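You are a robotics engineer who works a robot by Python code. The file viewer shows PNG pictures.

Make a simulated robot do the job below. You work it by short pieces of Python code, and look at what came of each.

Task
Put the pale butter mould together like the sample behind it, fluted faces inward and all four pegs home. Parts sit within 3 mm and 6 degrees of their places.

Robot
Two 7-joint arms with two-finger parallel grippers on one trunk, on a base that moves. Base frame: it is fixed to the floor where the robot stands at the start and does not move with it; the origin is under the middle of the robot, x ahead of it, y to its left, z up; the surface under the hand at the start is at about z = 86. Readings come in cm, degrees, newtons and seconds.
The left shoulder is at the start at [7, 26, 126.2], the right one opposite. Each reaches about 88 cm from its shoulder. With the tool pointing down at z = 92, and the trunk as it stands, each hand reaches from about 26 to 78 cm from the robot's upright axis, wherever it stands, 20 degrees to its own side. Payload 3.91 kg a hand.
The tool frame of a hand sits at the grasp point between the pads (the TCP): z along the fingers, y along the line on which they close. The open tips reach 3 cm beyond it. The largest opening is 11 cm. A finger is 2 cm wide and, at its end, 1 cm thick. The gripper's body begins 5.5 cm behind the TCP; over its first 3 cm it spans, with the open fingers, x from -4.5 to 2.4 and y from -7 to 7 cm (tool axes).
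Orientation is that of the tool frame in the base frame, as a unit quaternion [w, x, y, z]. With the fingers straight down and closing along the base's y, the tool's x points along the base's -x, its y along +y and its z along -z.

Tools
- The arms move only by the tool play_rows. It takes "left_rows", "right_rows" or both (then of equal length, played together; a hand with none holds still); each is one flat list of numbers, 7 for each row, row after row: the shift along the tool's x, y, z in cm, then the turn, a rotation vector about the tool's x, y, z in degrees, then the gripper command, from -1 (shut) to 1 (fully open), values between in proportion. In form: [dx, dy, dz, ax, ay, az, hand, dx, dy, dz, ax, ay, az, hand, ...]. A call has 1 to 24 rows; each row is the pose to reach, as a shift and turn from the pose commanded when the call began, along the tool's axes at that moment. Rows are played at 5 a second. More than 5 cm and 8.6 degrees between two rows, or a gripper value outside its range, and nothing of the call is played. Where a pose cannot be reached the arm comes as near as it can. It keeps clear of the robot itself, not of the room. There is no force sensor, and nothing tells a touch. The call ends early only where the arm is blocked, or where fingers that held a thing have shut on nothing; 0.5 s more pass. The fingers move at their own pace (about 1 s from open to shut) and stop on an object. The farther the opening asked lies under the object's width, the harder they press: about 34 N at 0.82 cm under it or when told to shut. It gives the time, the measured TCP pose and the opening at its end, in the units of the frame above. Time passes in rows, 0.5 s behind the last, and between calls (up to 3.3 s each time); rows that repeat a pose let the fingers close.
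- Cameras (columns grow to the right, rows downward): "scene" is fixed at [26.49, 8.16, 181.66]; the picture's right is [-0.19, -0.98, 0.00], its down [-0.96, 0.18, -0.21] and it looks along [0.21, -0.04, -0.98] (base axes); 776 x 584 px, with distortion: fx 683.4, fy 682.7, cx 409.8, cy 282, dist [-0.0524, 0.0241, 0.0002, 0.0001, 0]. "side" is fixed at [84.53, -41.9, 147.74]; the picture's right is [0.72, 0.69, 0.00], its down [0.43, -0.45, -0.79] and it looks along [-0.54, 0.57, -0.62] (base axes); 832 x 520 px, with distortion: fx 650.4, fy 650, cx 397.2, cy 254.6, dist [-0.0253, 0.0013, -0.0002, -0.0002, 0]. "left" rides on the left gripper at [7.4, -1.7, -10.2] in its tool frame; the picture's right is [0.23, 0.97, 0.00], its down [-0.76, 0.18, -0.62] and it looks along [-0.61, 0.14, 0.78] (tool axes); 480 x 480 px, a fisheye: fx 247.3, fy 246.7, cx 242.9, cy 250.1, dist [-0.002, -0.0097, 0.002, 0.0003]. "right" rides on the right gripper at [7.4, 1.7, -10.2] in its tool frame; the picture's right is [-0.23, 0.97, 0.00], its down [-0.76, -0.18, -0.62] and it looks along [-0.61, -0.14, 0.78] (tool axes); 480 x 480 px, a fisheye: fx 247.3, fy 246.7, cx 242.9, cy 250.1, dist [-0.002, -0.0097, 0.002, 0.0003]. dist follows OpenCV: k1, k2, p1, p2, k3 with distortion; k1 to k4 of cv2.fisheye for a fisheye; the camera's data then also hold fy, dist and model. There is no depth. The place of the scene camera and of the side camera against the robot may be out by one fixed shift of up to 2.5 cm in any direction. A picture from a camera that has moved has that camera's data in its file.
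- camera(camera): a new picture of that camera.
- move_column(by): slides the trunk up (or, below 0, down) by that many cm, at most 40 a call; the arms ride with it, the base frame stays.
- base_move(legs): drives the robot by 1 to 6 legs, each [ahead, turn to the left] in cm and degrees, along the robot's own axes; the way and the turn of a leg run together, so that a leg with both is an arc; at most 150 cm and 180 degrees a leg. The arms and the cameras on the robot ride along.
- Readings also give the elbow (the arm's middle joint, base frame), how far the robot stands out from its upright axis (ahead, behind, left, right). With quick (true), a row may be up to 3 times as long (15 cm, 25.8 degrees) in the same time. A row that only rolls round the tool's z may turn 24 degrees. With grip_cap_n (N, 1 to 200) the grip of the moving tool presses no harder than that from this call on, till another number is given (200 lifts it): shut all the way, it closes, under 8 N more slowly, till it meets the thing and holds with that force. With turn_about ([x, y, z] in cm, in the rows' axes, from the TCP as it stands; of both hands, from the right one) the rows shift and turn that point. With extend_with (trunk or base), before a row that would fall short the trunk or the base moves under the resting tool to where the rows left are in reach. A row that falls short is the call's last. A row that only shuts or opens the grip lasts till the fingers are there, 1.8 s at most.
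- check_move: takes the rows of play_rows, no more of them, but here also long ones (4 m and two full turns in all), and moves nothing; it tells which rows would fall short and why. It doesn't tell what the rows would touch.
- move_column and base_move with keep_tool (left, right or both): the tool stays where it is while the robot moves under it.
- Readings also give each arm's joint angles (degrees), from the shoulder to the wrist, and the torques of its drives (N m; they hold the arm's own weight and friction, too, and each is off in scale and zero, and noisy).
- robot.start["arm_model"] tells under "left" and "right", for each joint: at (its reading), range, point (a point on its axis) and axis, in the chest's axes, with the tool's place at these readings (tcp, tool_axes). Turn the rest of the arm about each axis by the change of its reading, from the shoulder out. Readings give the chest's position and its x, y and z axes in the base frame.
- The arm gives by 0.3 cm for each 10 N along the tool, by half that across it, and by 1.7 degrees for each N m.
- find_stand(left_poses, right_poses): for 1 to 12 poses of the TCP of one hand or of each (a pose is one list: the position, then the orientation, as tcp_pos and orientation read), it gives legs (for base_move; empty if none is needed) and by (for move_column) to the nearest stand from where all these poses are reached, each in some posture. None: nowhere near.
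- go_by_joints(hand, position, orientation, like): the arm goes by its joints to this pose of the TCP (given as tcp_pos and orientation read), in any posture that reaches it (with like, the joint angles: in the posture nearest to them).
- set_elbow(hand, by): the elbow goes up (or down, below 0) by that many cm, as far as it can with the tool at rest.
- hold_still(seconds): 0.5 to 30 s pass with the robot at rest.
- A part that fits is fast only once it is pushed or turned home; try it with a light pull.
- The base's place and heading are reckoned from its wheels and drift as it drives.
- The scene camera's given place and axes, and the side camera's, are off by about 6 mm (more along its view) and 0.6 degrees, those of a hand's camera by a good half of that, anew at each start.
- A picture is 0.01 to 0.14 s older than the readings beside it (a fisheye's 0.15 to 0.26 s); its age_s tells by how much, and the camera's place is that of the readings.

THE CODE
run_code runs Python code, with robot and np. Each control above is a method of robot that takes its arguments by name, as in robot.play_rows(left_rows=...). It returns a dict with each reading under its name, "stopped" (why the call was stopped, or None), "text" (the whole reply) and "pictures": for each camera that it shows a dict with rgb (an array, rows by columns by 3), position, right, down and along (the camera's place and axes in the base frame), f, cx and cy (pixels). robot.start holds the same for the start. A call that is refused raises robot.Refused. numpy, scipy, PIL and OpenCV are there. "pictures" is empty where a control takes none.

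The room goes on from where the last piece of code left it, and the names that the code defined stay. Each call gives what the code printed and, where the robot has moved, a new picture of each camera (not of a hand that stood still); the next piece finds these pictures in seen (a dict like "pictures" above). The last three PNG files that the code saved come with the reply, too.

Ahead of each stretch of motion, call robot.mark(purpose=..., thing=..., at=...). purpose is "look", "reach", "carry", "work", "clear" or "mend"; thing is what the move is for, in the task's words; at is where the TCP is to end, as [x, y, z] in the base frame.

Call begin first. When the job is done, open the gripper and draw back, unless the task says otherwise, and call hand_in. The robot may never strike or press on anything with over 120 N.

Request:
begin()

```text
The code runs in /workdir/runs/start0.
time: 0.0
left_tcp_pos: [58.21, 24.86, 119.62]
left_orientation: [-0.001, -0.001, 1.0, 0.0]
left_finger_gap: 11.01
left_joint angles: [124.7, 22.4, -117.4, 80.1, -83.7, 33.4, 141.8]
left_joint torques: [21.64, -0.92, 5.55, -5.77, 0.14, 0.39, -0.25]
left_elbow: [37.43, 37.73, 145.51]
right_tcp_pos: [35.37, -15.45, 120.71]
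right_orientation: [0.001, -0.001, 1.0, 0.001]
right_finger_gap: 11.01
right_joint angles: [130.8, 26.6, -92.2, 134.2, -74.0, 36.9, -157.8]
right_joint torques: [12.11, -0.67, 6.38, -3.99, -0.25, 0.07, 0.02]
right_elbow: [33.65, -40.21, 149.04]
trunk travel left (down, up): [-77.2, 16.8]
robot x, y, heading: [0.14, -0.01, -0.1]
stands out: [63.6, 28.4, 46.1, 46.6]
chest position: [0.07, 0.0, 126.14]
chest axes: [[1.0, 0.0, -0.0002], [0.0, 1.0, 0.0], [0.0002, 0.0, 1.0]]
at 0 s; pictures: scene, right, left, side
```

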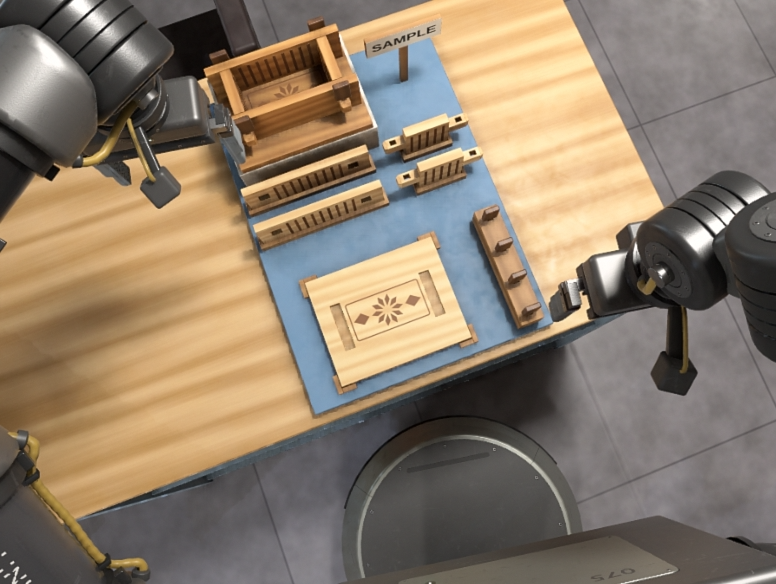

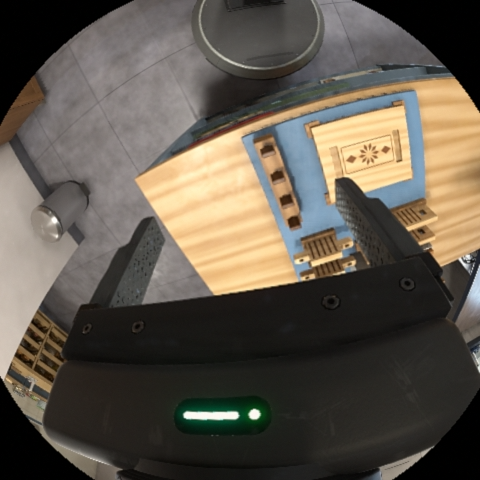

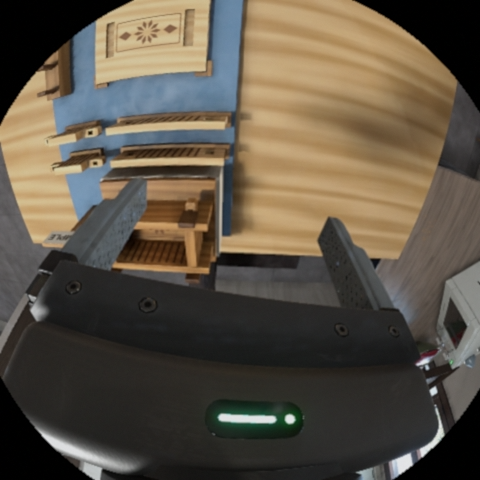

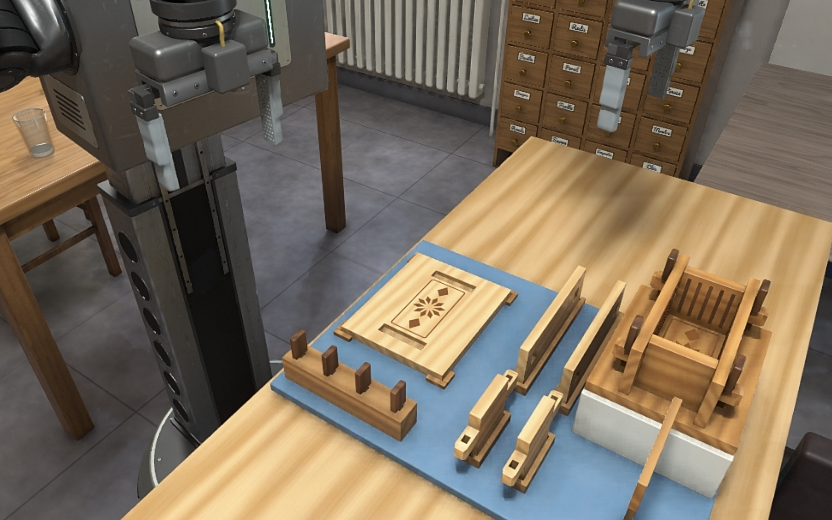

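```python
import cv2, json
from PIL import Image
S=robot.start
print(S.keys())
print(S['text'])
for k,v in S['pictures'].items():
    print(k,{a:(b if a!='rgb' else b.shape) for a,b in v.items()})
print(S['arm_model'])
def crop(pic,box,s,name,grid=0):
    x0,y0,x1,y1=box
    rgb=pic['rgb'] if isinstance(pic,dict) else pic
    im=cv2.resize(np.ascontiguousarray(rgb[y0:y1,x0:x1]),None,fx=s,fy=s,interpolation=cv2.INTER_CUBIC)
    if grid:
        for x in range((x0//grid+1)*grid,x1,grid):
            X=int((x-x0+.5)*s); cv2.line(im,(X,0),(X,8),(255,0,0),1); cv2.putText(im,str(x),(X-12,20),0,.4,(255,0,0),1)
        for y in range((y0//grid+1)*grid,y1,grid):
            Y=int((y-y0+.5)*s); cv2.line(im,(0,Y),(8,Y),(255,0,0),1); cv2.putText(im,str(y),(10,Y+4),0,.4,(255,0,0),1)
    Image.fromarray(im).save(name)
P0=S['pictures']
crop(P0['scene'],(190,0,410,200),5,'a.png',20)
crop(P0['side'],(560,230,800,510),4,'b.png',20)
crop(P0['side'],(430,250,650,510),4,'c.png',20)
```

```text
dict_keys(['stopped', 'text', 'time', 'left_tcp_pos', 'left_orientation', 'left_finger_gap', 'left_joint angles', 'left_joint torques', 'left_elbow', 'right_tcp_pos', 'right_orientation', 'right_finger_gap', 'right_joint angles', 'right_joint torques', 'right_elbow', 'trunk travel left (down, up)', 'robot x, y, heading', 'stands out', 'chest position', 'chest axes', 'pictures', 'arm_model'])
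time: 0.0
left_tcp_pos: [58.21, 24.86, 119.62]
left_orientation: [-0.001, -0.001, 1.0, 0.0]
left_finger_gap: 11.01
left_joint angles: [124.7, 22.4, -117.4, 80.1, -83.7, 33.4, 141.8]
left_joint torques: [21.64, -0.92, 5.55, -5.77, 0.14, 0.39, -0.25]
left_elbow: [37.43, 37.73, 145.51]
right_tcp_pos: [35.37, -15.45, 120.71]
right_orientation: [0.001, -0.001, 1.0, 0.001]
right_finger_gap: 11.01
right_joint angles: [130.8, 26.6, -92.2, 134.2, -74.0, 36.9, -157.8]
right_joint torques: [12.11, -0.67, 6.38, -3.99, -0.25, 0.07, 0.02]
right_elbow: [33.65, -40.21, 149.04]
trunk travel left (down, up): [-77.2, 16.8]
robot x, y, heading: [0.14, -0.01, -0.1]
stands out: [63.6, 28.4, 46.1, 46.6]
chest position: [0.07, 0.0, 126.14]
chest axes: [[1.0, 0.0, -0.0002], [0.0, 1.0, 0.0], [0.0002, 0.0, 1.0]]
scene {'position': array([ 26.49,   8.16, 181.66]), 'right': array([-0.1867, -0.9824,  0.    ]), 'down': array([-0.9604,  0.1825, -0.2104]), 'along': array([ 0.2067, -0.0393, -0.9776]), 'f': 683.4, 'cx': 409.8, 'cy': 282.0, 'fy': 682.7, 'dist': array([-0.0524,  0.0241,  0.0002,  0.0001,  0.    ]), 'model': 'radial', 'age_s': 0.094, 'rgb': (584, 776, 3)}
right {'position': array([ 28.06, -13.85, 131.07]), 'right': array([0.2273, 0.9739, 0.0012]), 'down': array([ 0.7598, -0.1781,  0.6253]), 'along': array([ 0.6091, -0.1412, -0.7805]), 'f': 247.3, 'cx': 242.9, 'cy': 250.1, 'fy': 246.7, 'dist': array([-0.002 , -0.0097,  0.002 ,  0.0003]), 'model': 'fisheye', 'age_s': 0.199, 'rgb': (480, 480, 3)}
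left {'position': array([ 50.85,  23.2 , 129.92]), 'right': array([-2.271e-01,  9.739e-01,  1.000e-04]), 'down': array([0.7628, 0.1779, 0.6217]), 'along': array([ 0.6054,  0.1413, -0.7833]), 'f': 247.3, 'cx': 242.9, 'cy': 250.1, 'fy': 246.7, 'dist': array([-0.002 , -0.0097,  0.002 ,  0.0003]), 'model': 'fisheye', 'age_s': 0.221, 'rgb': (480, 480, 3)}
side {'position': array([ 84.53, -41.9 , 147.74]), 'right': array([0.7232, 0.6906, 0.    ]), 'down': array([ 0.4263, -0.4465, -0.7867]), 'along': array([-0.5433,  0.569 , -0.6173]), 'f': 650.4, 'cx': 397.2, 'cy': 254.6, 'fy': 650.0, 'dist': array([-0.0253,  0.0013, -0.0002, -0.0002,  0.    ]), 'model': 'radial', 'age_s': 0.084, 'rgb': (520, 832, 3)}
{'left': {'at': [124.71, 22.39, -117.38, 80.11, -83.65, 33.4, 141.8], 'range': [[-66.0, 170.0], [-23.0, 147.0], [-147.0, 147.0], [2.0, 144.0], [-84.0, 84.0], [-115.0, 115.0], [-172.0, 172.0]], 'point': [[6.98, 18.78, 0.01], [6.98, 26.01, 0.01], [15.61, 30.34, 5.99], [37.41, 37.88, 19.36], [54.82, 22.23, 18.93], [58.17, 24.87, 12.46], [58.17, 24.87, 6.96]], 'axis': [[0.0, -1.0, 0.0], [-0.5695, 0.0, 0.822], [-0.76, -0.3809, -0.5266], [0.3618, 0.4252, -0.8297], [-0.656, -0.5162, -0.5506], [-0.6183, 0.7859, -0.0002], [-0.0002, 0.0001, 1.0]], 'slides': [False, False, False, False, False, False, False], 'tcp': [58.18, 24.86, -6.54], 'tool_axes': [[-1.0, 0.0001, -0.0002], [0.0001, 1.0, -0.0001], [0.0002, -0.0001, -1.0]]}, 'right': {'at': [130.76, 26.63, -92.24, 134.2, -74.04, 36.88, -157.76], 'range': [[-66.0, 170.0], [-23.0, 147.0], [-147.0, 147.0], [2.0, 144.0], [-84.0, 84.0], [-115.0, 115.0], [-172.0, 172.0]], 'point': [[6.98, -18.78, 0.01], [6.98, -26.02, 0.01], [14.66, -31.1, 6.63], [33.73, -40.21, 22.91], [31.14, -17.16, 19.71], [35.45, -15.39, 13.51], [35.46, -15.38, 8.01]], 'axis':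 [[0.0, -1.0, 0.0], [0.653, 0.0, -0.7574], [0.677, -0.4482, 0.5837], [-0.6392, 0.035, 0.7682], [0.7397, 0.3014, 0.6017], [-0.3782, 0.9257, 0.0012], [0.0014, 0.0018, -1.0]], 'slides': [False, False, False, False, False, False, False], 'tcp': [35.48, -15.35, -5.49], 'tool_axes': [[-1.0, 0.0004, -0.0014], [0.0004, 1.0, 0.0018], [0.0014, 0.0018, -1.0]]}}
at 0 s; pictures: a.png, b.png, c.png
```

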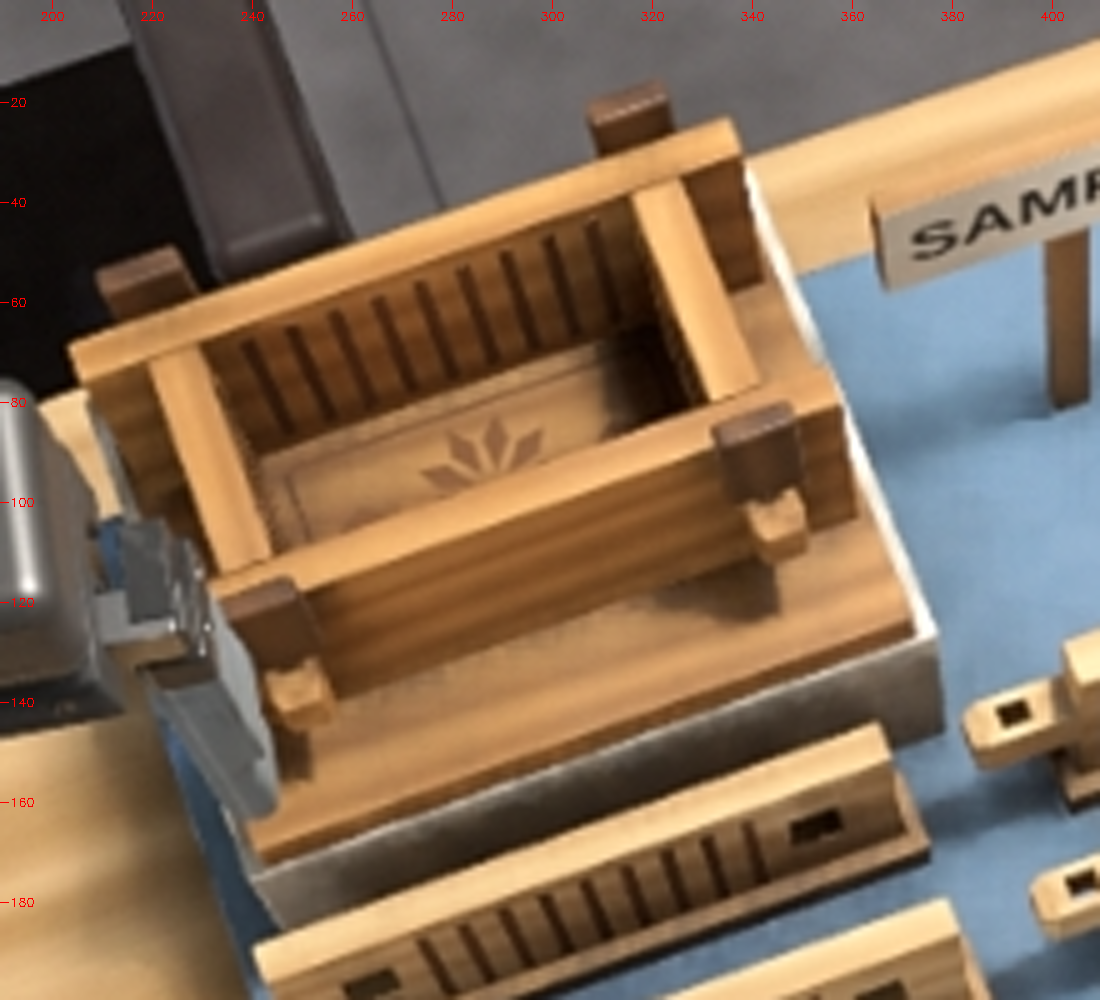

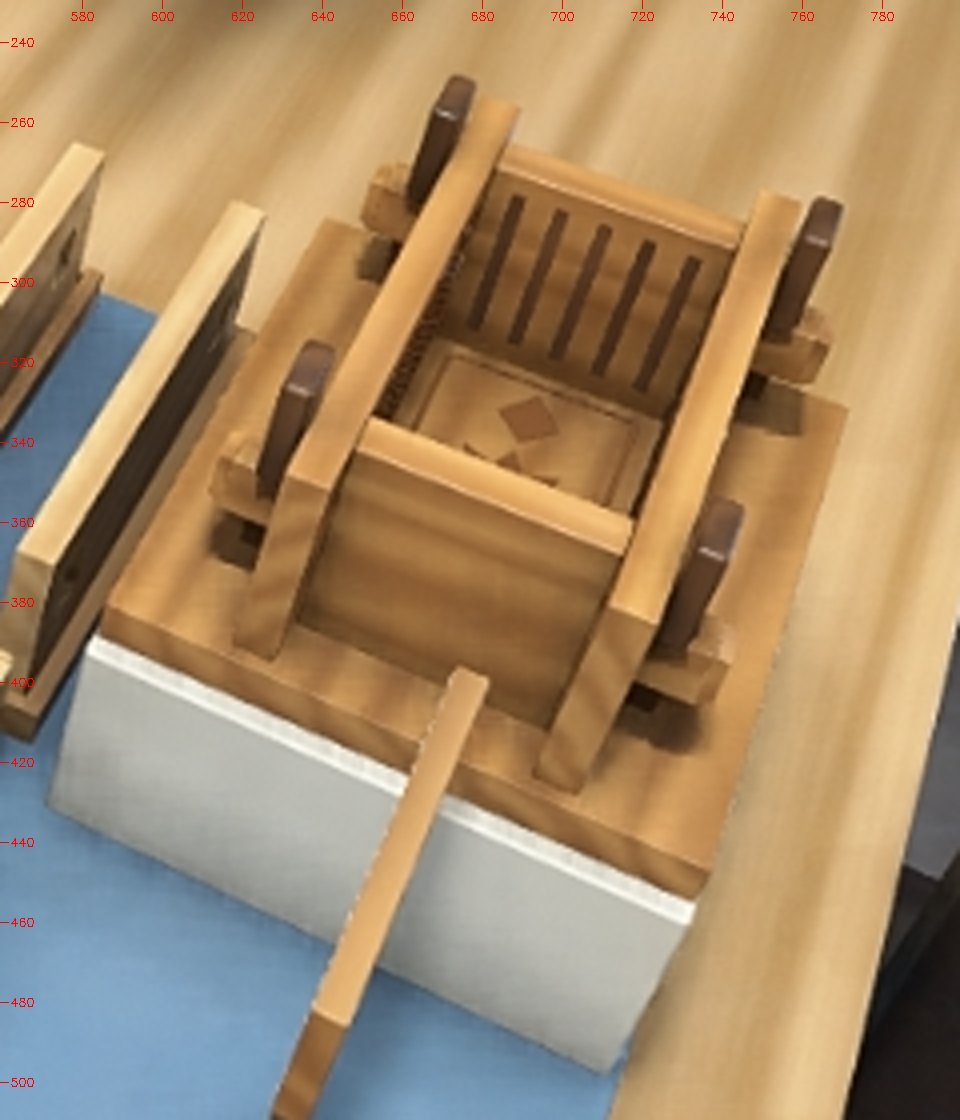

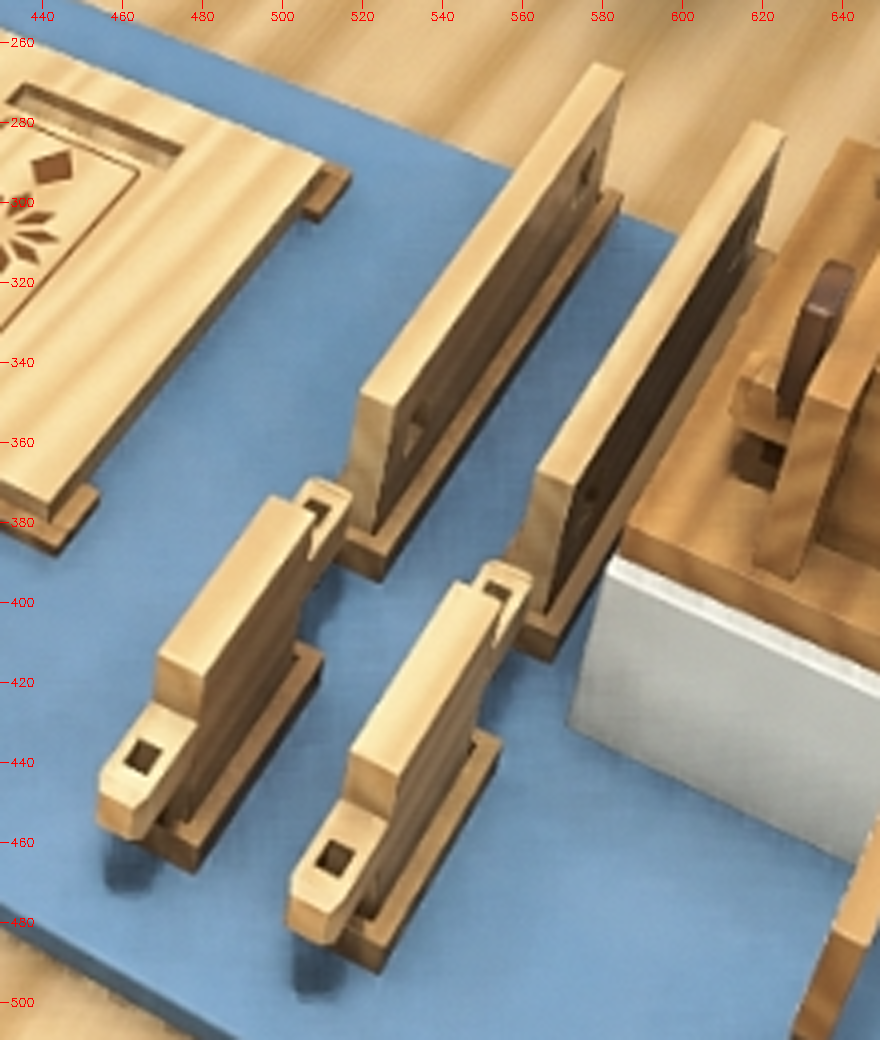

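```python
crop(P0['scene'],(280,190,560,410),4,'a.png',20)
crop(P0['side'],(270,240,530,450),4,'b.png',20)
crop(P0['scene'],(230,100,500,260),4,'c.png',20)
```

```text
at 0 s; pictures: a.png, b.png, c.png
```

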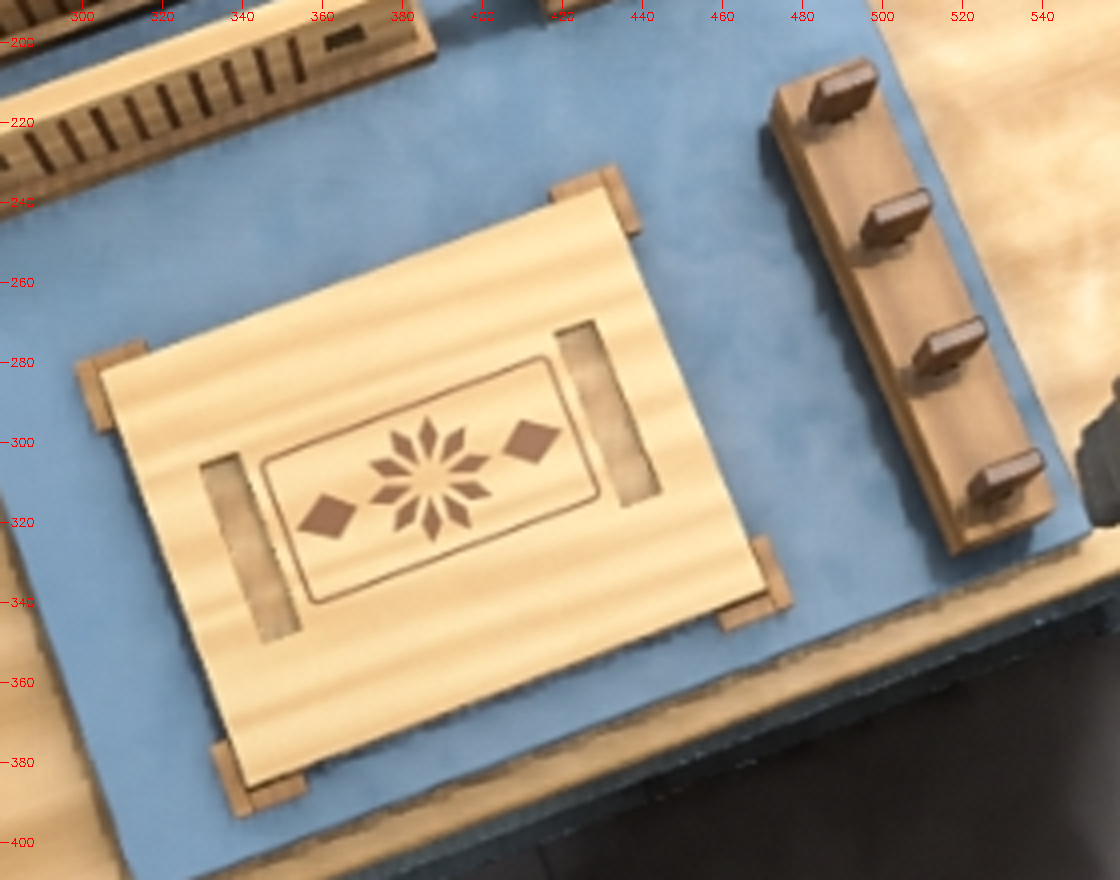

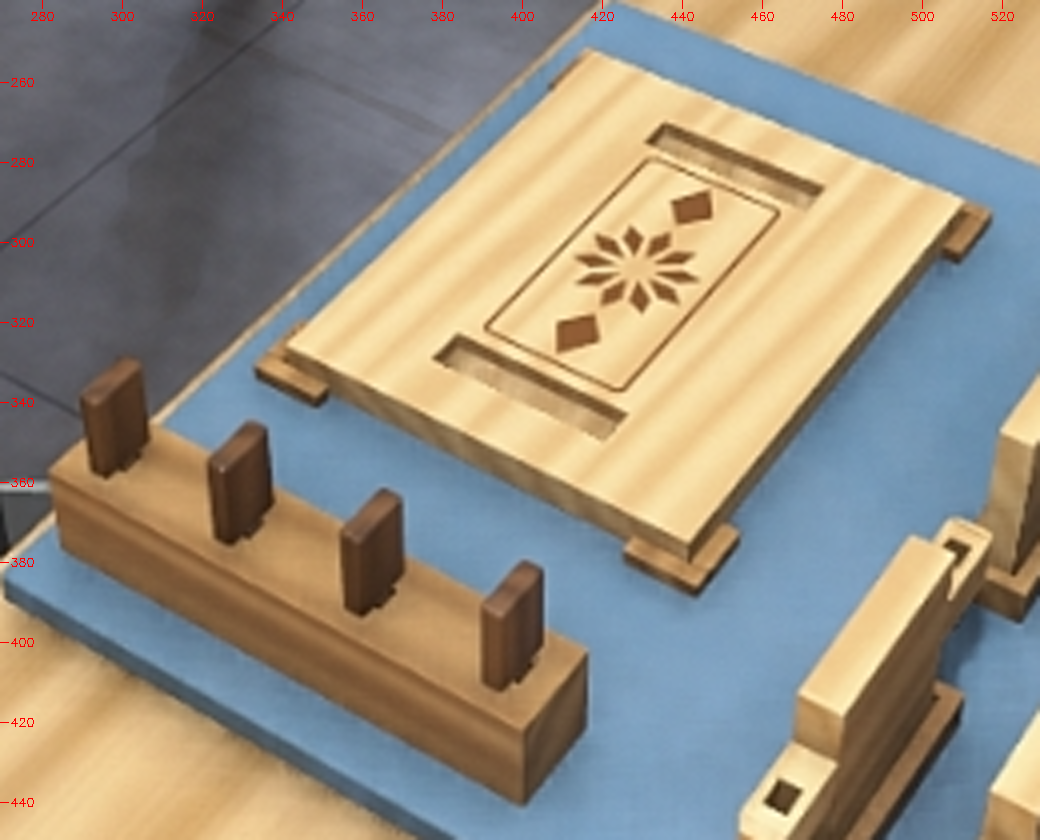

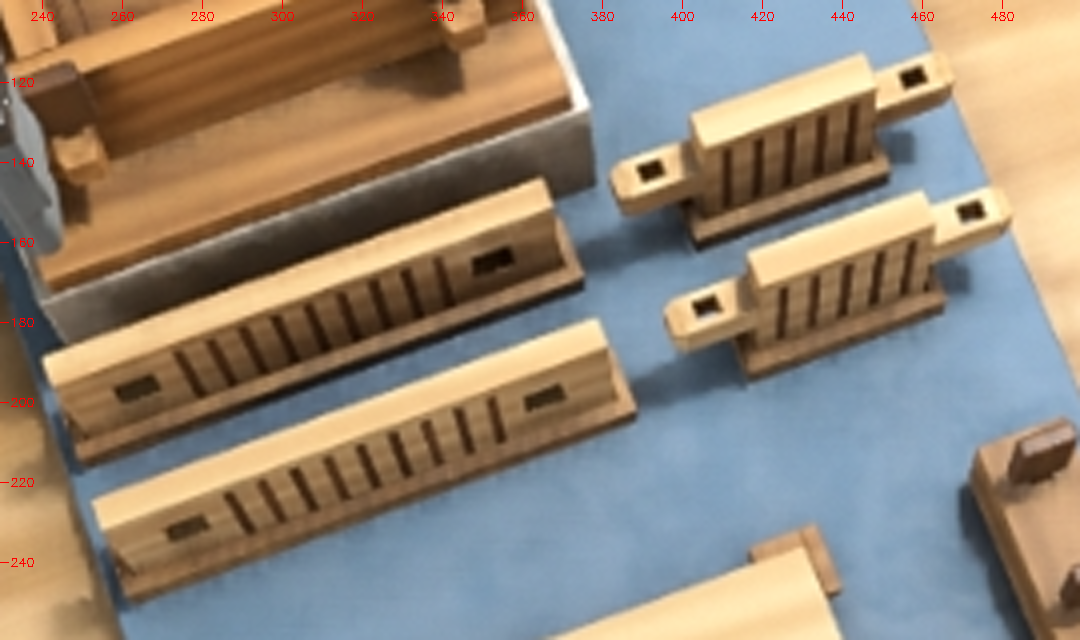

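```python
open('lib.py','w').write('''
import numpy as np, cv2
from PIL import Image
from scipy.spatial.transform import Rotation as Rot, Slerp
from scipy.optimize import least_squares
def camRt(p):
    R=np.array([p['right'],p['down'],p['along']],float).T
    U,_,Vt=np.linalg.svd(R); return U@Vt,np.array(p['position'],float)
def projc(p,Xc):
    Xc=np.atleast_2d(Xc); d=p['dist']
    if p['model']=='fisheye':
        r=np.hypot(Xc[:,0],Xc[:,1])+1e-12; th=np.arctan2(r,Xc[:,2])
        td=th*(1+d[0]*th**2+d[1]*th**4+d[2]*th**6+d[3]*th**8)
        x=Xc[:,0]/r*td; y=Xc[:,1]/r*td
    else:
        a=Xc[:,0]/Xc[:,2]; b=Xc[:,1]/Xc[:,2]; r2=a*a+b*b
        k=1+d[0]*r2+d[1]*r2**2+d[4]*r2**3
        x=a*k+2*d[2]*a*b+d[3]*(r2+2*a*a); y=b*k+d[2]*(r2+2*b*b)+2*d[3]*a*b
    return np.c_[p['f']*x+p['cx'],p['fy']*y+p['cy']]
def proj(p,X,Rt=None):
    R,t=Rt if Rt is not None else camRt(p)
    return projc(p,(np.atleast_2d(X)-t)@R)
def rayc(p,uv):
    uv=np.atleast_2d(np.array(uv,float)); d=p['dist']
    x=(uv[:,0]-p['cx'])/p['f']; y=(uv[:,1]-p['cy'])/p['fy']
    if p['model']=='fisheye':
        td=np.hypot(x,y)+1e-12; th=td.copy()
        for i in range(30): th=td/(1+d[0]*th**2+d[1]*th**4+d[2]*th**6+d[3]*th**8)
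        return np.c_[x/td*np.sin(th),y/td*np.sin(th),np.cos(th)]
    K=np.array([[p['f'],0,p['cx']],[0,p['fy'],p['cy']],[0,0,1]])
    n=cv2.undistortPoints(uv.reshape(-1,1,2),K,np.array(d)).reshape(-1,2)
    v=np.c_[n,np.ones(len(n))]; return v/np.linalg.norm(v,axis=1)[:,None]
def onz(p,uv,z,Rt=None):
    R,t=Rt if Rt is not None else camRt(p)
    v=rayc(p,uv)@R.T
    return t+v*((z-t[2])/v[:,2])[:,None]
def tri(obs):
    A=np.zeros((3,3));b=np.zeros(3)
    for o in obs:
        p,uv=o[:2]; R,t=o[2] if len(o)>2 else camRt(p)
        v=(rayc(p,uv)@R.T)[0]; M=np.eye(3)-np.outer(v,v); A+=M; b+=M@t
    X=np.linalg.solve(A,b)
    return X,[np.round((proj(o[0],X,o[2] if len(o)>2 else None)[0]-o[1]),1) for o in obs]
def q2R(q): return Rot.from_quat([q[1],q[2],q[3],q[0]]).as_matrix()
def R2q(R):
    q=Rot.from_matrix(R).as_quat(); return [float(q[3]),float(q[0]),float(q[1]),float(q[2])]
def Rz(a): return Rot.from_euler('z',a,degrees=True).as_matrix()
def Rx(a): return Rot.from_euler('x',a,degrees=True).as_matrix()
def Ry(a): return Rot.from_euler('y',a,degrees=True).as_matrix()
def rv(v): return Rot.from_rotvec(np.radians(v)).as_matrix()
RD=np.diag([-1.,1,-1])
''')
exec(open('lib.py').read())
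np.set_printoptions(precision=3,suppress=True,linewidth=160)
crop(P0['right'],(235,70,455,290),5,'a.png',20)
crop(P0['left'],(20,0,260,200),5,'b.png',20)
def z2p(box,s,pts): return (np.array(pts,float)+.5)/s-.5+np.array(box[:2])
sc=z2p((280,190),4,[(100,371),(601,185),(769,590),(250,786)])
sd=z2p((270,240),4,[(966,201),(689,545),(286,346),(588,49)])
for a,b in zip(sc,sd): print(tri([(P0['scene'],a),(P0['side'],b)]))
```

```text
(array([48.899, 18.794, 87.755]), [array([1.2, 0.9]), array([ 1.5, -0.3])])
(array([52.227,  0.128, 87.794]), [array([1.6, 1. ]), array([ 2.2, -0.3])])
(array([37.015, -2.649, 87.808]), [array([0.6, 0.3]), array([ 0.7, -0. ])])
(array([33.618, 15.979, 87.861]), [array([1.5, 1. ]), array([ 1.6, -0.2])])
at 0 s; pictures: a.png, b.png
```

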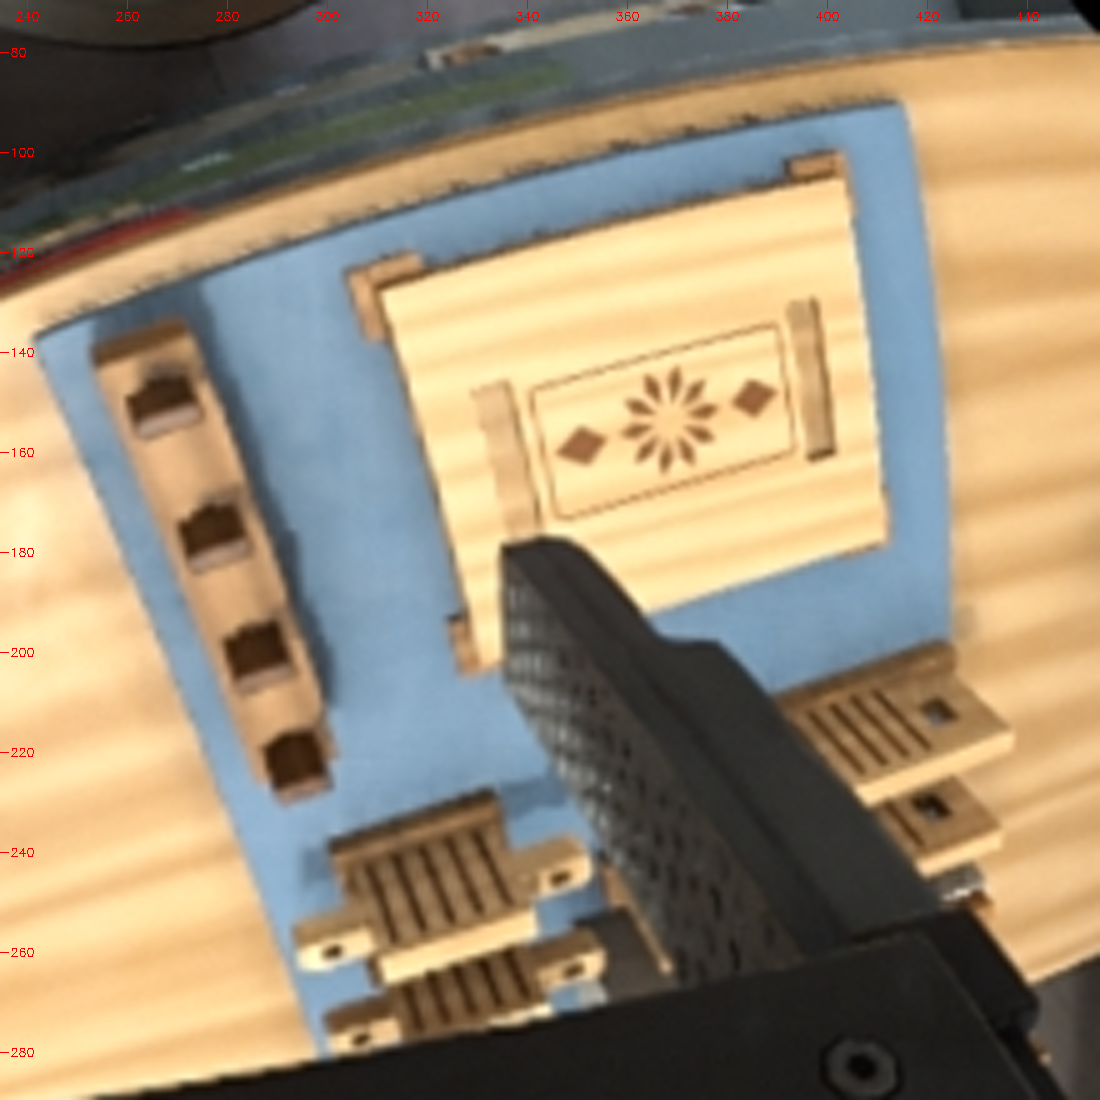

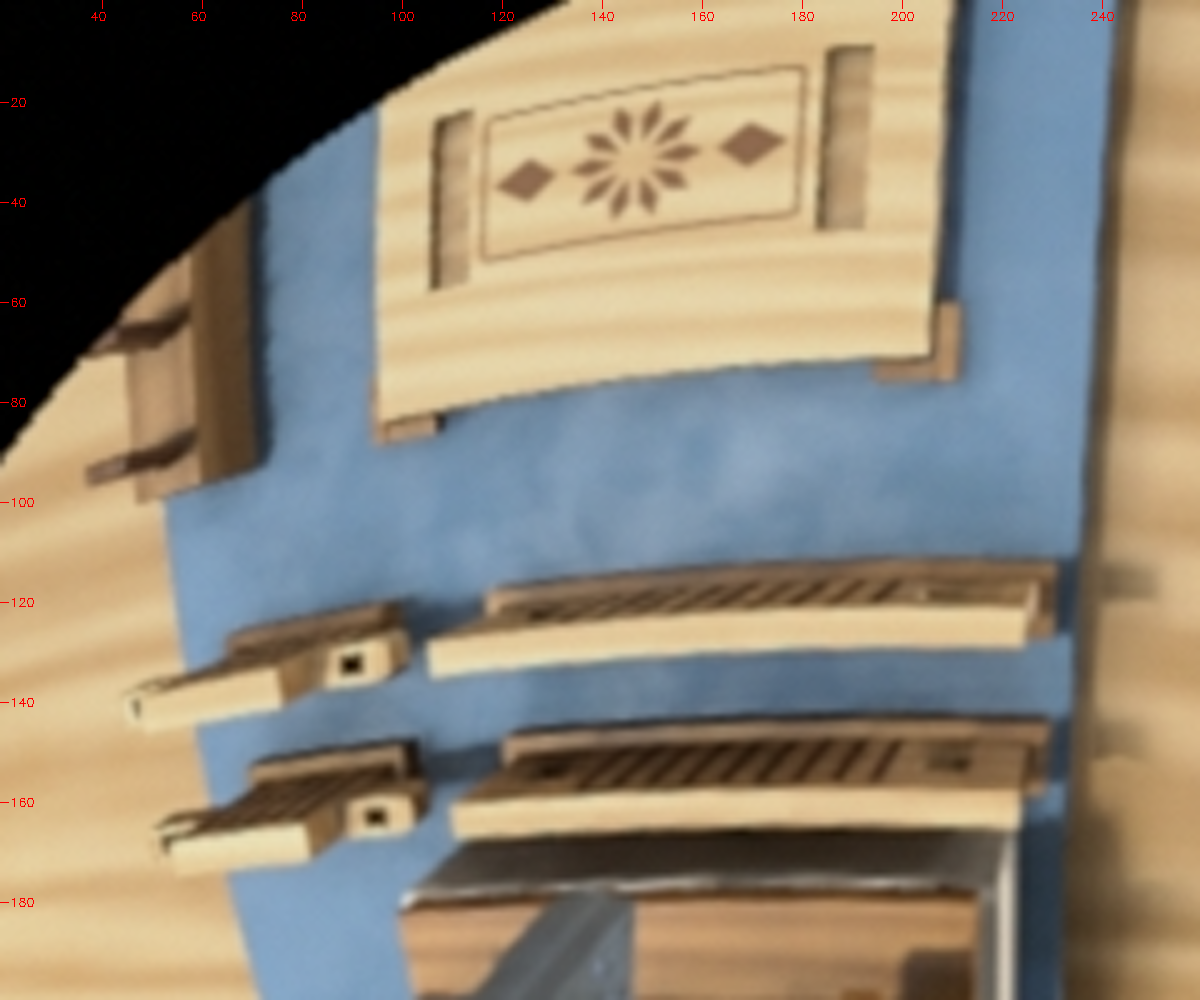

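```python
Z={'sA':('scene',(280,190),4),'dA':('side',(270,240),4),'r':('right',(235,70),5),'l':('left',(20,0),5),'sB':('scene',(230,100),4),'dB':('side',(430,250),4),'sC':('scene',(190,0),5),'dC':('side',(560,230),4)}
PT={
'FL':dict(sA=(100,371),dA=(966,201),r=(888,543),l=(930,355)),
'FR':dict(sA=(601,185),dA=(689,545),r=(476,667),l=(378,424)),
'NR':dict(sA=(769,590),dA=(286,346),r=(381,289)),
'NL':dict(sA=(250,786),dA=(588,49),r=(846,176)),
'dL':dict(sA=(326,517),dA=(692,207),r=(754,398),l=(751,145)),
'dR':dict(sA=(532,442),dA=(577,333),r=(581,445),l=(526,181)),
'rose':dict(sA=(430,479),dA=(636,269),r=(670,420),l=(635,160)),
'gL++':dict(sA=(199,465),dA=(826,187),r=(835,458),l=(865,229)),
'gL+-':dict(sA=(239,452),dA=(807,209),r=(808,463),l=(816,230)),
'gL-+':dict(sA=(263,644),dA=(666,122),r=(817,298),l=(874,44)),
'gL--':dict(sA=(302,630),dA=(645,142),r=(789,303),l=(826,48)),
'gR++':dict(sA=(555,332),dA=(628,414),l=(468,287)),
'gR+-':dict(sA=(594,319),dA=(604,441),l=(429,291)),
'gR-+':dict(sA=(623,507),dA=(457,333),r=(509,380),l=(473,110)),
'gR--':dict(sA=(662,492),dA=(432,358),r=(472,390),l=(434,120)),
'S1++':dict(sB=(92,501),dB=(625,69),l=(1025,646)),
'S1-+':dict(sB=(101,530),dB=(595,62),l=(1026,607)),
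'S1+-':dict(sB=(597,318),dB=(392,403),l=(431,678)),
'S1--':dict(sB=(607,347),dB=(360,391),l=(428,643)),
'S2++':dict(sB=(42,358),dB=(785,129),l=(1021,826)),
'S2-+':dict(sB=(52,387),dB=(753,120),l=(1021,790)),
'S2+-':dict(sB=(541,177),dB=(571,484),l=(455,838)),
'S2--':dict(sB=(551,203),dB=(536,470),l=(452,804)),
'E1++':dict(sB=(747,253),dB=(313,510),l=(283,707)),
'E1-+':dict(sB=(758,287),dB=(274,495),l=(277,668),r=(533,908)),
'E1+-':dict(sB=(922,191),dB=(203,677),r=(386,985),l=(146,731)),
'E1--':dict(sB=(934,224),dB=(159,655),r=(381,960)),
'E2++':dict(sB=(691,115),dB=(497,597),l=(312,858)),
'E2-+':dict(sB=(702,148),dB=(456,582),l=(306,823)),
'E2+-':dict(sB=(863,54),dB=(396,773),l=(175,872)),
'E2--':dict(sB=(875,86),dB=(351,750)),
'hE1+':dict(sB=(707,305),dB=(316,513),r=(560,876),l=(351,664)),
'hE1-':dict(sB=(971,211),dB=(143,756),r=(333,950)),
'hE2+':dict(sB=(651,170),dB=(496,594),r=(573,970),l=(376,817)),
'hE2-':dict(sB=(913,77),dB=(334,858),r=(362,1038)),
'rack++':dict(sA=(776,90),dA=(588,652),l=(200,484)),
'rack--':dict(sA=(1054,508),dA=(50,472),r=(96,368)),
'peg4':dict(sA=(848,76),dA=(512,582),r=(303,786)),
'peg3':dict(sA=(902,205),dA=(372,511),r=(262,677)),
'peg2':dict(sA=(957,334),dA=(237,443),r=(219,554)),
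'peg1':dict(sA=(1014,466),dA=(111,380),r=(167,421)),
'smpF++':dict(sC=(68,345),dC=(800,200)),
'smpF+-':dict(sC=(728,118),dC=(655,622)),
'smpF--':dict(sC=(741,152),dC=(610,603)),
'smpN--':dict(sC=(841,402),dC=(289,474)),
'smpB--':dict(sC=(914,622),dC=(105,603)),
'smpB-+':dict(sC=(259,848),dC=(327,218)),
'smpP++':dict(sC=(138,266),dC=(823,220)),
'smpP+-':dict(sC=(627,101),dC=(719,526)),
'smpP--':dict(sC=(754,423),dC=(309,365)),
'smpP-+':dict(sC=(258,597),dC=(454,96)),
}
names=list(PT); cams=['scene','side','right','left']
OB=[(n,Z[k][0],z2p(Z[k][1],Z[k][2],v)) for n in names for k,v in PT[n].items()]
X0=np.array([tri([(P0[c],uv) for m,c,uv in OB if m==n])[0] for n in names])
def camp(x,c):
    i=cams.index(c); R,t=camRt(P0[c]); d=x[6*i:6*i+6]
    return R@rv(d[:3]), t+R@d[3:]+(x[24:27] if i<2 else 0)
def res(x):
    X=x[27:].reshape(-1,3); r=[]
    for c in cams:
        o=[(names.index(n),uv) for n,cc,uv in OB if cc==c]
        r.append(((proj(P0[c],X[[a for a,b in o]],camp(x,c))-np.array([b for a,b in o]))/.4).ravel())
    r.append(x[:24]/np.array([.4,.4,.4,.35,.35,.7]*2+[.25,.25,.25,.2,.2,.3]*2)); r.append(x[24:27]/1.2)
    return np.concatenate(r)
so=least_squares(res,np.r_[np.zeros(27),X0.ravel()],loss='soft_l1')
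xb=so.x; print(xb[:24].reshape(4,6),xb[24:27],np.sqrt(np.mean(so.fun**2)))
X=dict(zip(names,xb[27:].reshape(-1,3)))
O=(X['FL']+X['FR']+X['NR']+X['NL'])/4; vv=X['FL']+X['NL']-X['FR']-X['NR']; yaw=np.degrees(np.arctan2(-vv[0],vv[1])); print(O,yaw)
for n in names: print(n,X[n],(X[n]-O)@Rz(yaw))
```

```text
[[-0.058  0.071  0.384  0.028  0.04  -0.057]
 [-0.092  0.106 -0.066  0.016  0.001 -0.789]
 [ 0.02   0.082 -0.419  0.078  0.041  0.009]
 [-0.013  0.01   0.231 -0.022 -0.093 -0.007]] [ 0.467 -1.698  1.846] 0.6122812062359066
[43.461  6.392 89.373] 9.868978780731485
FL [49.514 17.162 89.405] [7.809 9.573 0.033]
FR [52.794 -1.72  89.384] [ 7.805 -9.592  0.011]
NR [37.399 -4.303 89.241] [-7.805 -9.498 -0.132]
NL [34.136 14.43  89.461] [-7.809  9.517  0.088]
dL [42.818 10.165 89.448] [0.013 3.827 0.075]
dR [44.085  2.683 89.413] [-0.021 -3.762  0.04 ]
rose [43.451  6.416 89.413] [-0.005  0.025  0.04 ]
gL++ [45.518 14.28  89.398] [3.379 7.418 0.025]
gL+- [45.715 12.835 89.416] [3.325 5.961 0.043]
gL-+ [38.921 13.161 89.328] [-3.312  7.446 -0.045]
gL-- [39.14  11.751 89.361] [-3.339  6.02  -0.012]
gR++ [47.804  1.122 89.379] [ 3.375 -5.937  0.006]
gR+- [48.001 -0.322 89.4  ] [ 3.323 -7.393  0.027]
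gR-+ [41.202  0.004 89.366] [-3.32  -5.907 -0.007]
gR-- [41.444 -1.434 89.395] [-3.328 -7.364  0.022]
S1++ [57.395 22.168 95.058] [16.432 13.154  5.685]
S1-+ [56.356 22.003 94.888] [15.38  13.17   5.515]
S1+- [60.507  4.154 95.005] [16.411 -5.127  5.633]
S1-- [59.476  3.995 94.89 ] [15.367 -5.107  5.517]
S2++ [62.792 23.122 95.024] [21.912 13.169  5.652]
S2-+ [61.741 22.937 94.905] [20.845 13.167  5.532]
S2+- [65.935  5.087 94.99 ] [21.918 -5.138  5.617]
S2-- [64.874  4.934 94.878] [20.846 -5.106  5.506]
E1++ [61.554 -1.271 95.696] [ 16.512 -10.651   6.323]
E1-+ [60.346 -1.457 95.534] [ 15.29  -10.627   6.162]
E1+- [62.725 -7.664 95.525] [ 16.57  -17.15    6.152]
E1-- [61.467 -7.843 95.48 ] [ 15.3   -17.111   6.107]
E2++ [66.874 -0.363 95.704] [ 21.909 -10.668   6.331]
E2-+ [65.714 -0.542 95.516] [ 20.735 -10.645   6.143]
E2+- [68.053 -6.74  95.61 ] [ 21.977 -17.153   6.237]
E2-- [66.831 -6.897 95.541] [ 20.747 -17.098   6.168]
hE1+ [60.723  0.296 93.626] [15.962 -8.965  4.253]
hE1- [62.388 -9.48  93.651] [ 15.927 -18.881   4.279]
hE2+ [66.067  1.262 93.7  ] [21.393 -8.929  4.328]
hE2- [67.772 -8.562 93.67 ] [ 21.389 -18.9     4.297]
rack++ [54.438 -8.167 91.489] [  8.32  -16.225   2.117]
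rack-- [ 37.987 -14.322  91.395] [ -8.943 -19.469   2.022]
peg4 [ 53.263 -10.057  95.11 ] [  6.838 -17.886   5.737]
peg3 [ 48.57  -10.867  95.   ] [  2.076 -17.879   5.627]
peg2 [ 43.868 -11.697  94.958] [ -2.699 -17.891   5.585]
peg1 [ 39.196 -12.54   94.886] [ -7.447 -17.921   5.513]
smpF++ [ 76.904  24.019 103.165] [35.969 11.634 13.792]
smpF+- [ 80.067   6.029 103.111] [36.002 -6.632 13.739]
smpF-- [ 79.041   5.877 103.089] [34.965 -6.606 13.716]
smpN-- [ 71.435   4.572 102.966] [27.249 -6.588 13.593]
smpB-- [68.149  3.631 96.314] [23.849 -6.952  6.941]
smpB-+ [65.019 22.262 96.499] [23.959 11.94   7.126]
smpP++ [ 77.922  21.658 104.513] [36.568  9.133 15.14 ]
smpP+- [ 80.156   8.525 104.494] [36.518 -4.188 15.122]
smpP-- [ 70.434   6.855 104.46 ] [26.653 -4.167 15.087]
smpP-+ [ 68.174  19.9   104.465] [26.663  9.072 15.092]
at 0 s; pictures: none, as the robot has not moved
```

```python
def toolpose(r,h): return q2R(r[h+'_orientation']),np.array(r[h+'_tcp_pos'],float)
def overlay(pic,Rt,box,s,segs,name,col=(0,255,0),grid=0):
    x0,y0,x1,y1=box
    im=cv2.resize(np.ascontiguousarray(pic['rgb'][y0:y1,x0:x1]),None,fx=s,fy=s,interpolation=cv2.INTER_CUBIC)
    for sg in segs:
        a,b=np.array(sg[0]),np.array(sg[1]); pts=a+(b-a)*np.linspace(0,1,12)[:,None]
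        uv=(proj(pic,pts,Rt)-[x0,y0]+.5)*s-.5
        cv2.polylines(im,[np.round(uv*16).astype(np.int32)],False,sg[2] if len(sg)>2 else col,1,cv2.LINE_AA,4)
    if name: Image.fromarray(im).save(name)
    return im
def boxsegs(lo,hi,R=np.eye(3),t=np.zeros(3)):
    c=np.array([[ (lo,hi)[i][0],(lo,hi)[j][1],(lo,hi)[k][2]] for i in (0,1) for j in (0,1) for k in (0,1)],float)@R.T+t
    return [(c[a],c[b]) for a in range(8) for b in range(a+1,8) if bin(a^b).count('1')==1]
segs=[]
for h in ('left','right'):
    R,t=toolpose(S,h)
    segs+=boxsegs((-4.5,-7,-8.5),(2.4,7,-5.5),R,t)+boxsegs((-1,5.5,-5.5),(1,6.5,3),R,t)+boxsegs((-1,-6.5,-5.5),(1,-5.5,3),R,t)
overlay(P0['side'],camp(xb,'side'),(100,0,320,210),5,segs,'a.png')
overlay(P0['side'],camp(xb,'side'),(570,0,730,150),7,segs,'b.png')
overlay(P0['scene'],camp(xb,'scene'),(70,50,270,220),6,segs,'c.png')
```

```text
at 0 s; pictures: a.png, b.png, c.png
```

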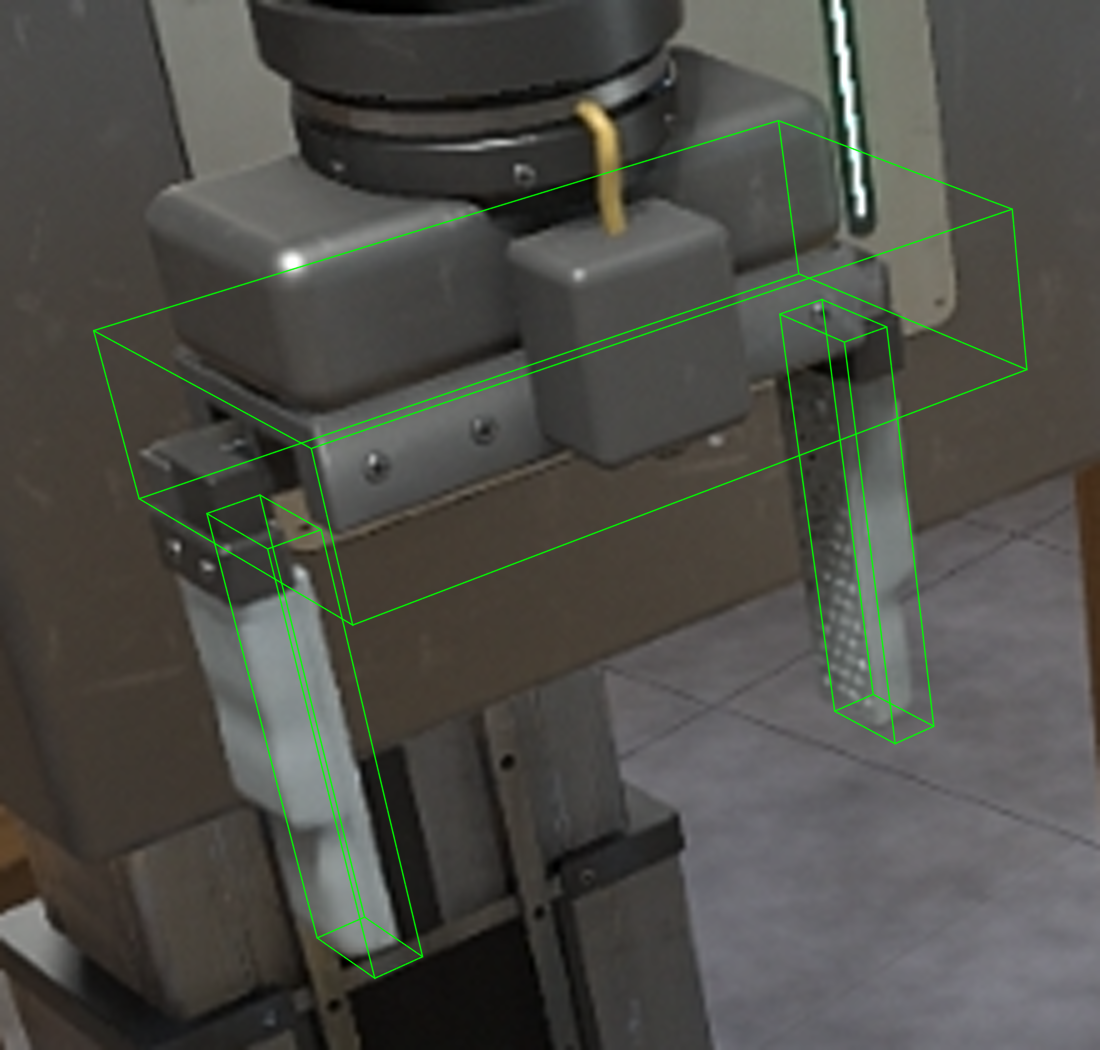

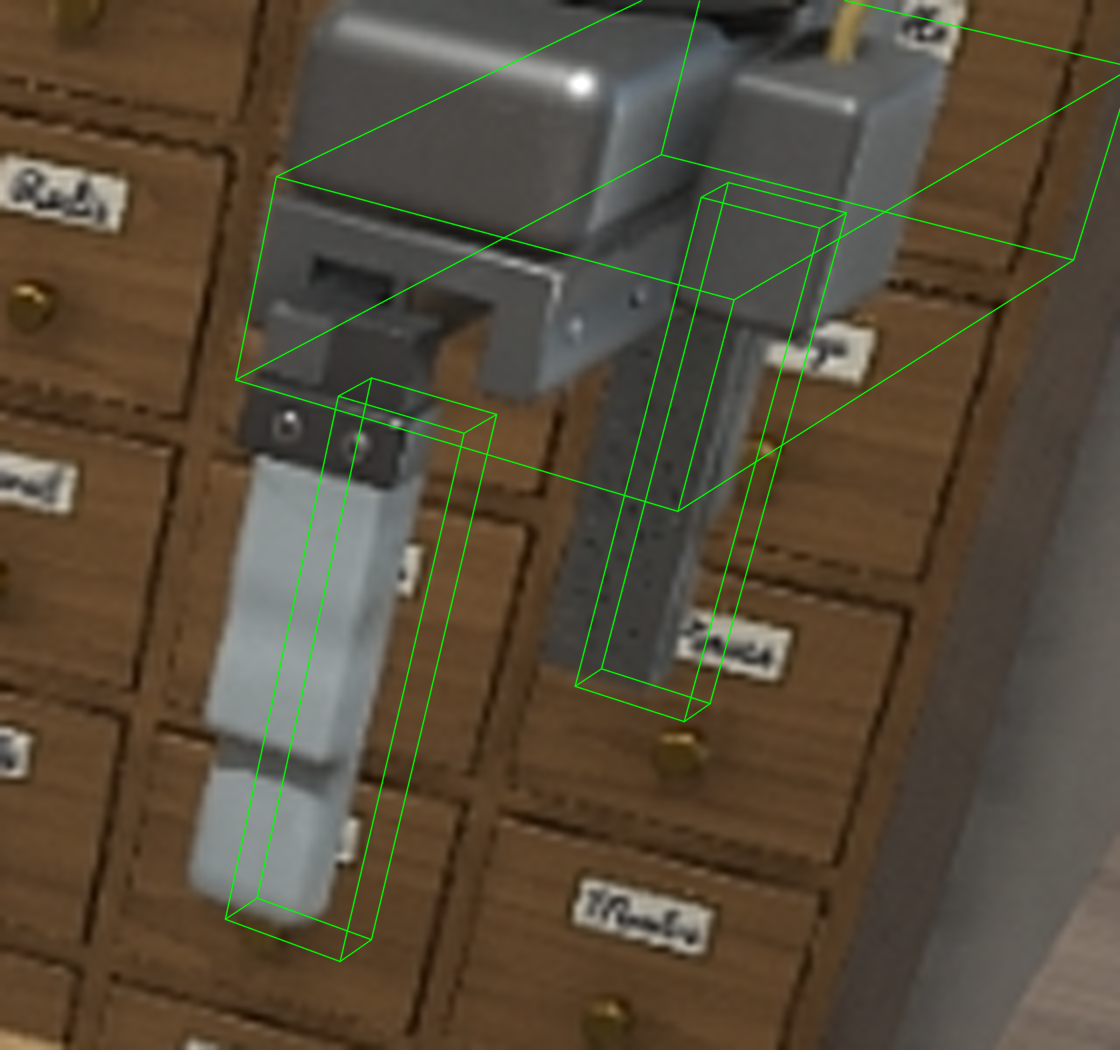

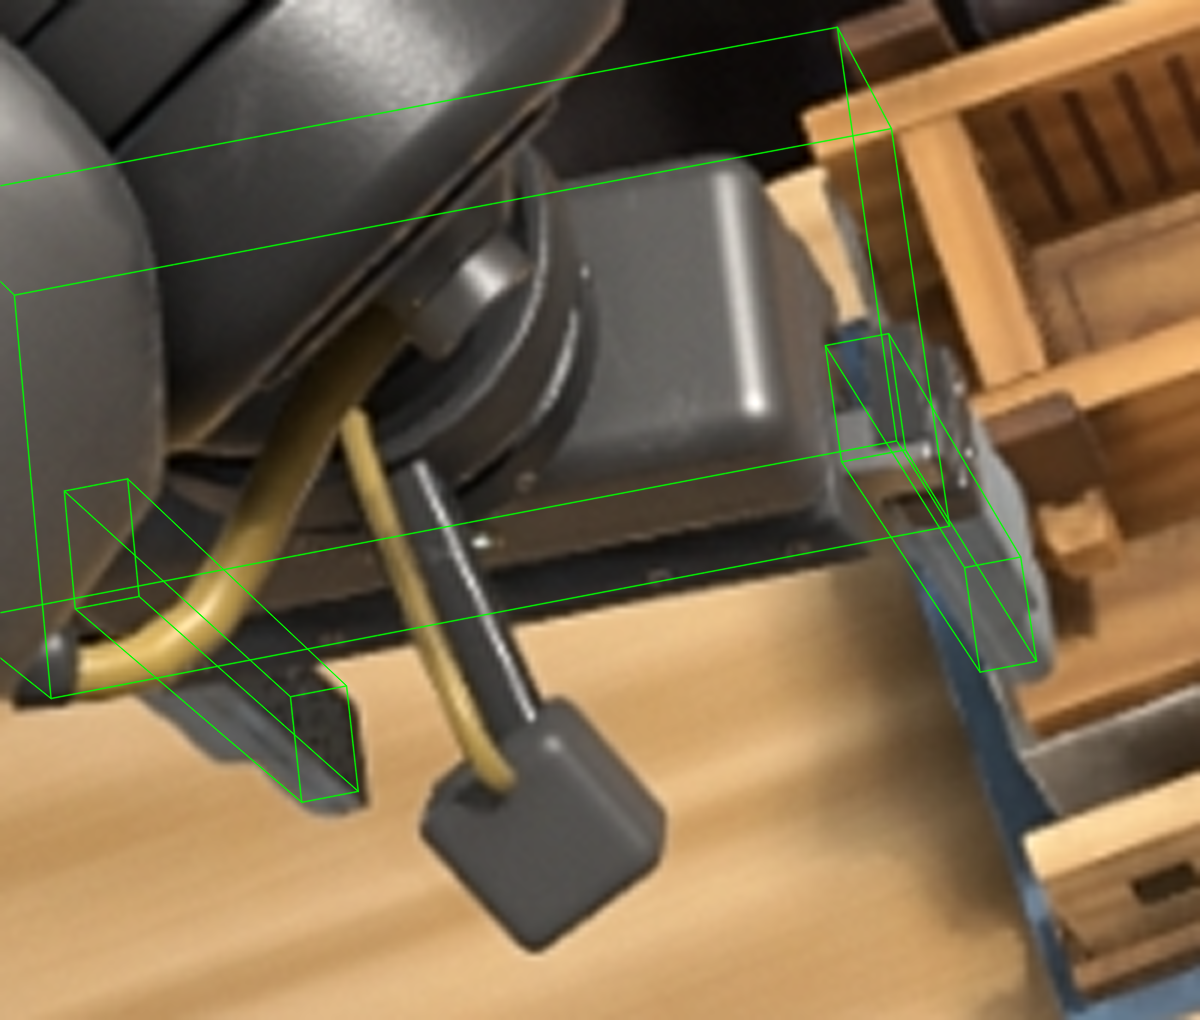

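```python
def crops(lst,name,cols=None):
    ims=[]
    for pic,box,s in lst:
        x0,y0,x1,y1=box; rgb=pic['rgb'] if isinstance(pic,dict) else pic
        ims.append(cv2.resize(np.ascontiguousarray(rgb[y0:y1,x0:x1]),None,fx=s,fy=s,interpolation=cv2.INTER_CUBIC))
    H=max(i.shape[0] for i in ims)
    Image.fromarray(np.hstack([np.pad(i,((0,H-i.shape[0]),(0,0),(0,0))) for i in ims])).save(name)
def gam(p,g=0.6): return (255*(p['rgb']/255.)**g).astype(np.uint8)
crops([(gam(P0['right']),(55,200,185,370),5),(gam(P0['right']),(315,160,460,330),5)],'a.png')
crops([(gam(P0['left']),(20,160,170,330),5),(gam(P0['left']),(300,200,430,370),5)],'b.png')
crops([(gam(P0['scene'],.8),(540,210,720,400),6)],'c.png')
```

```text
at 0 s; pictures: a.png, b.png, c.png
```

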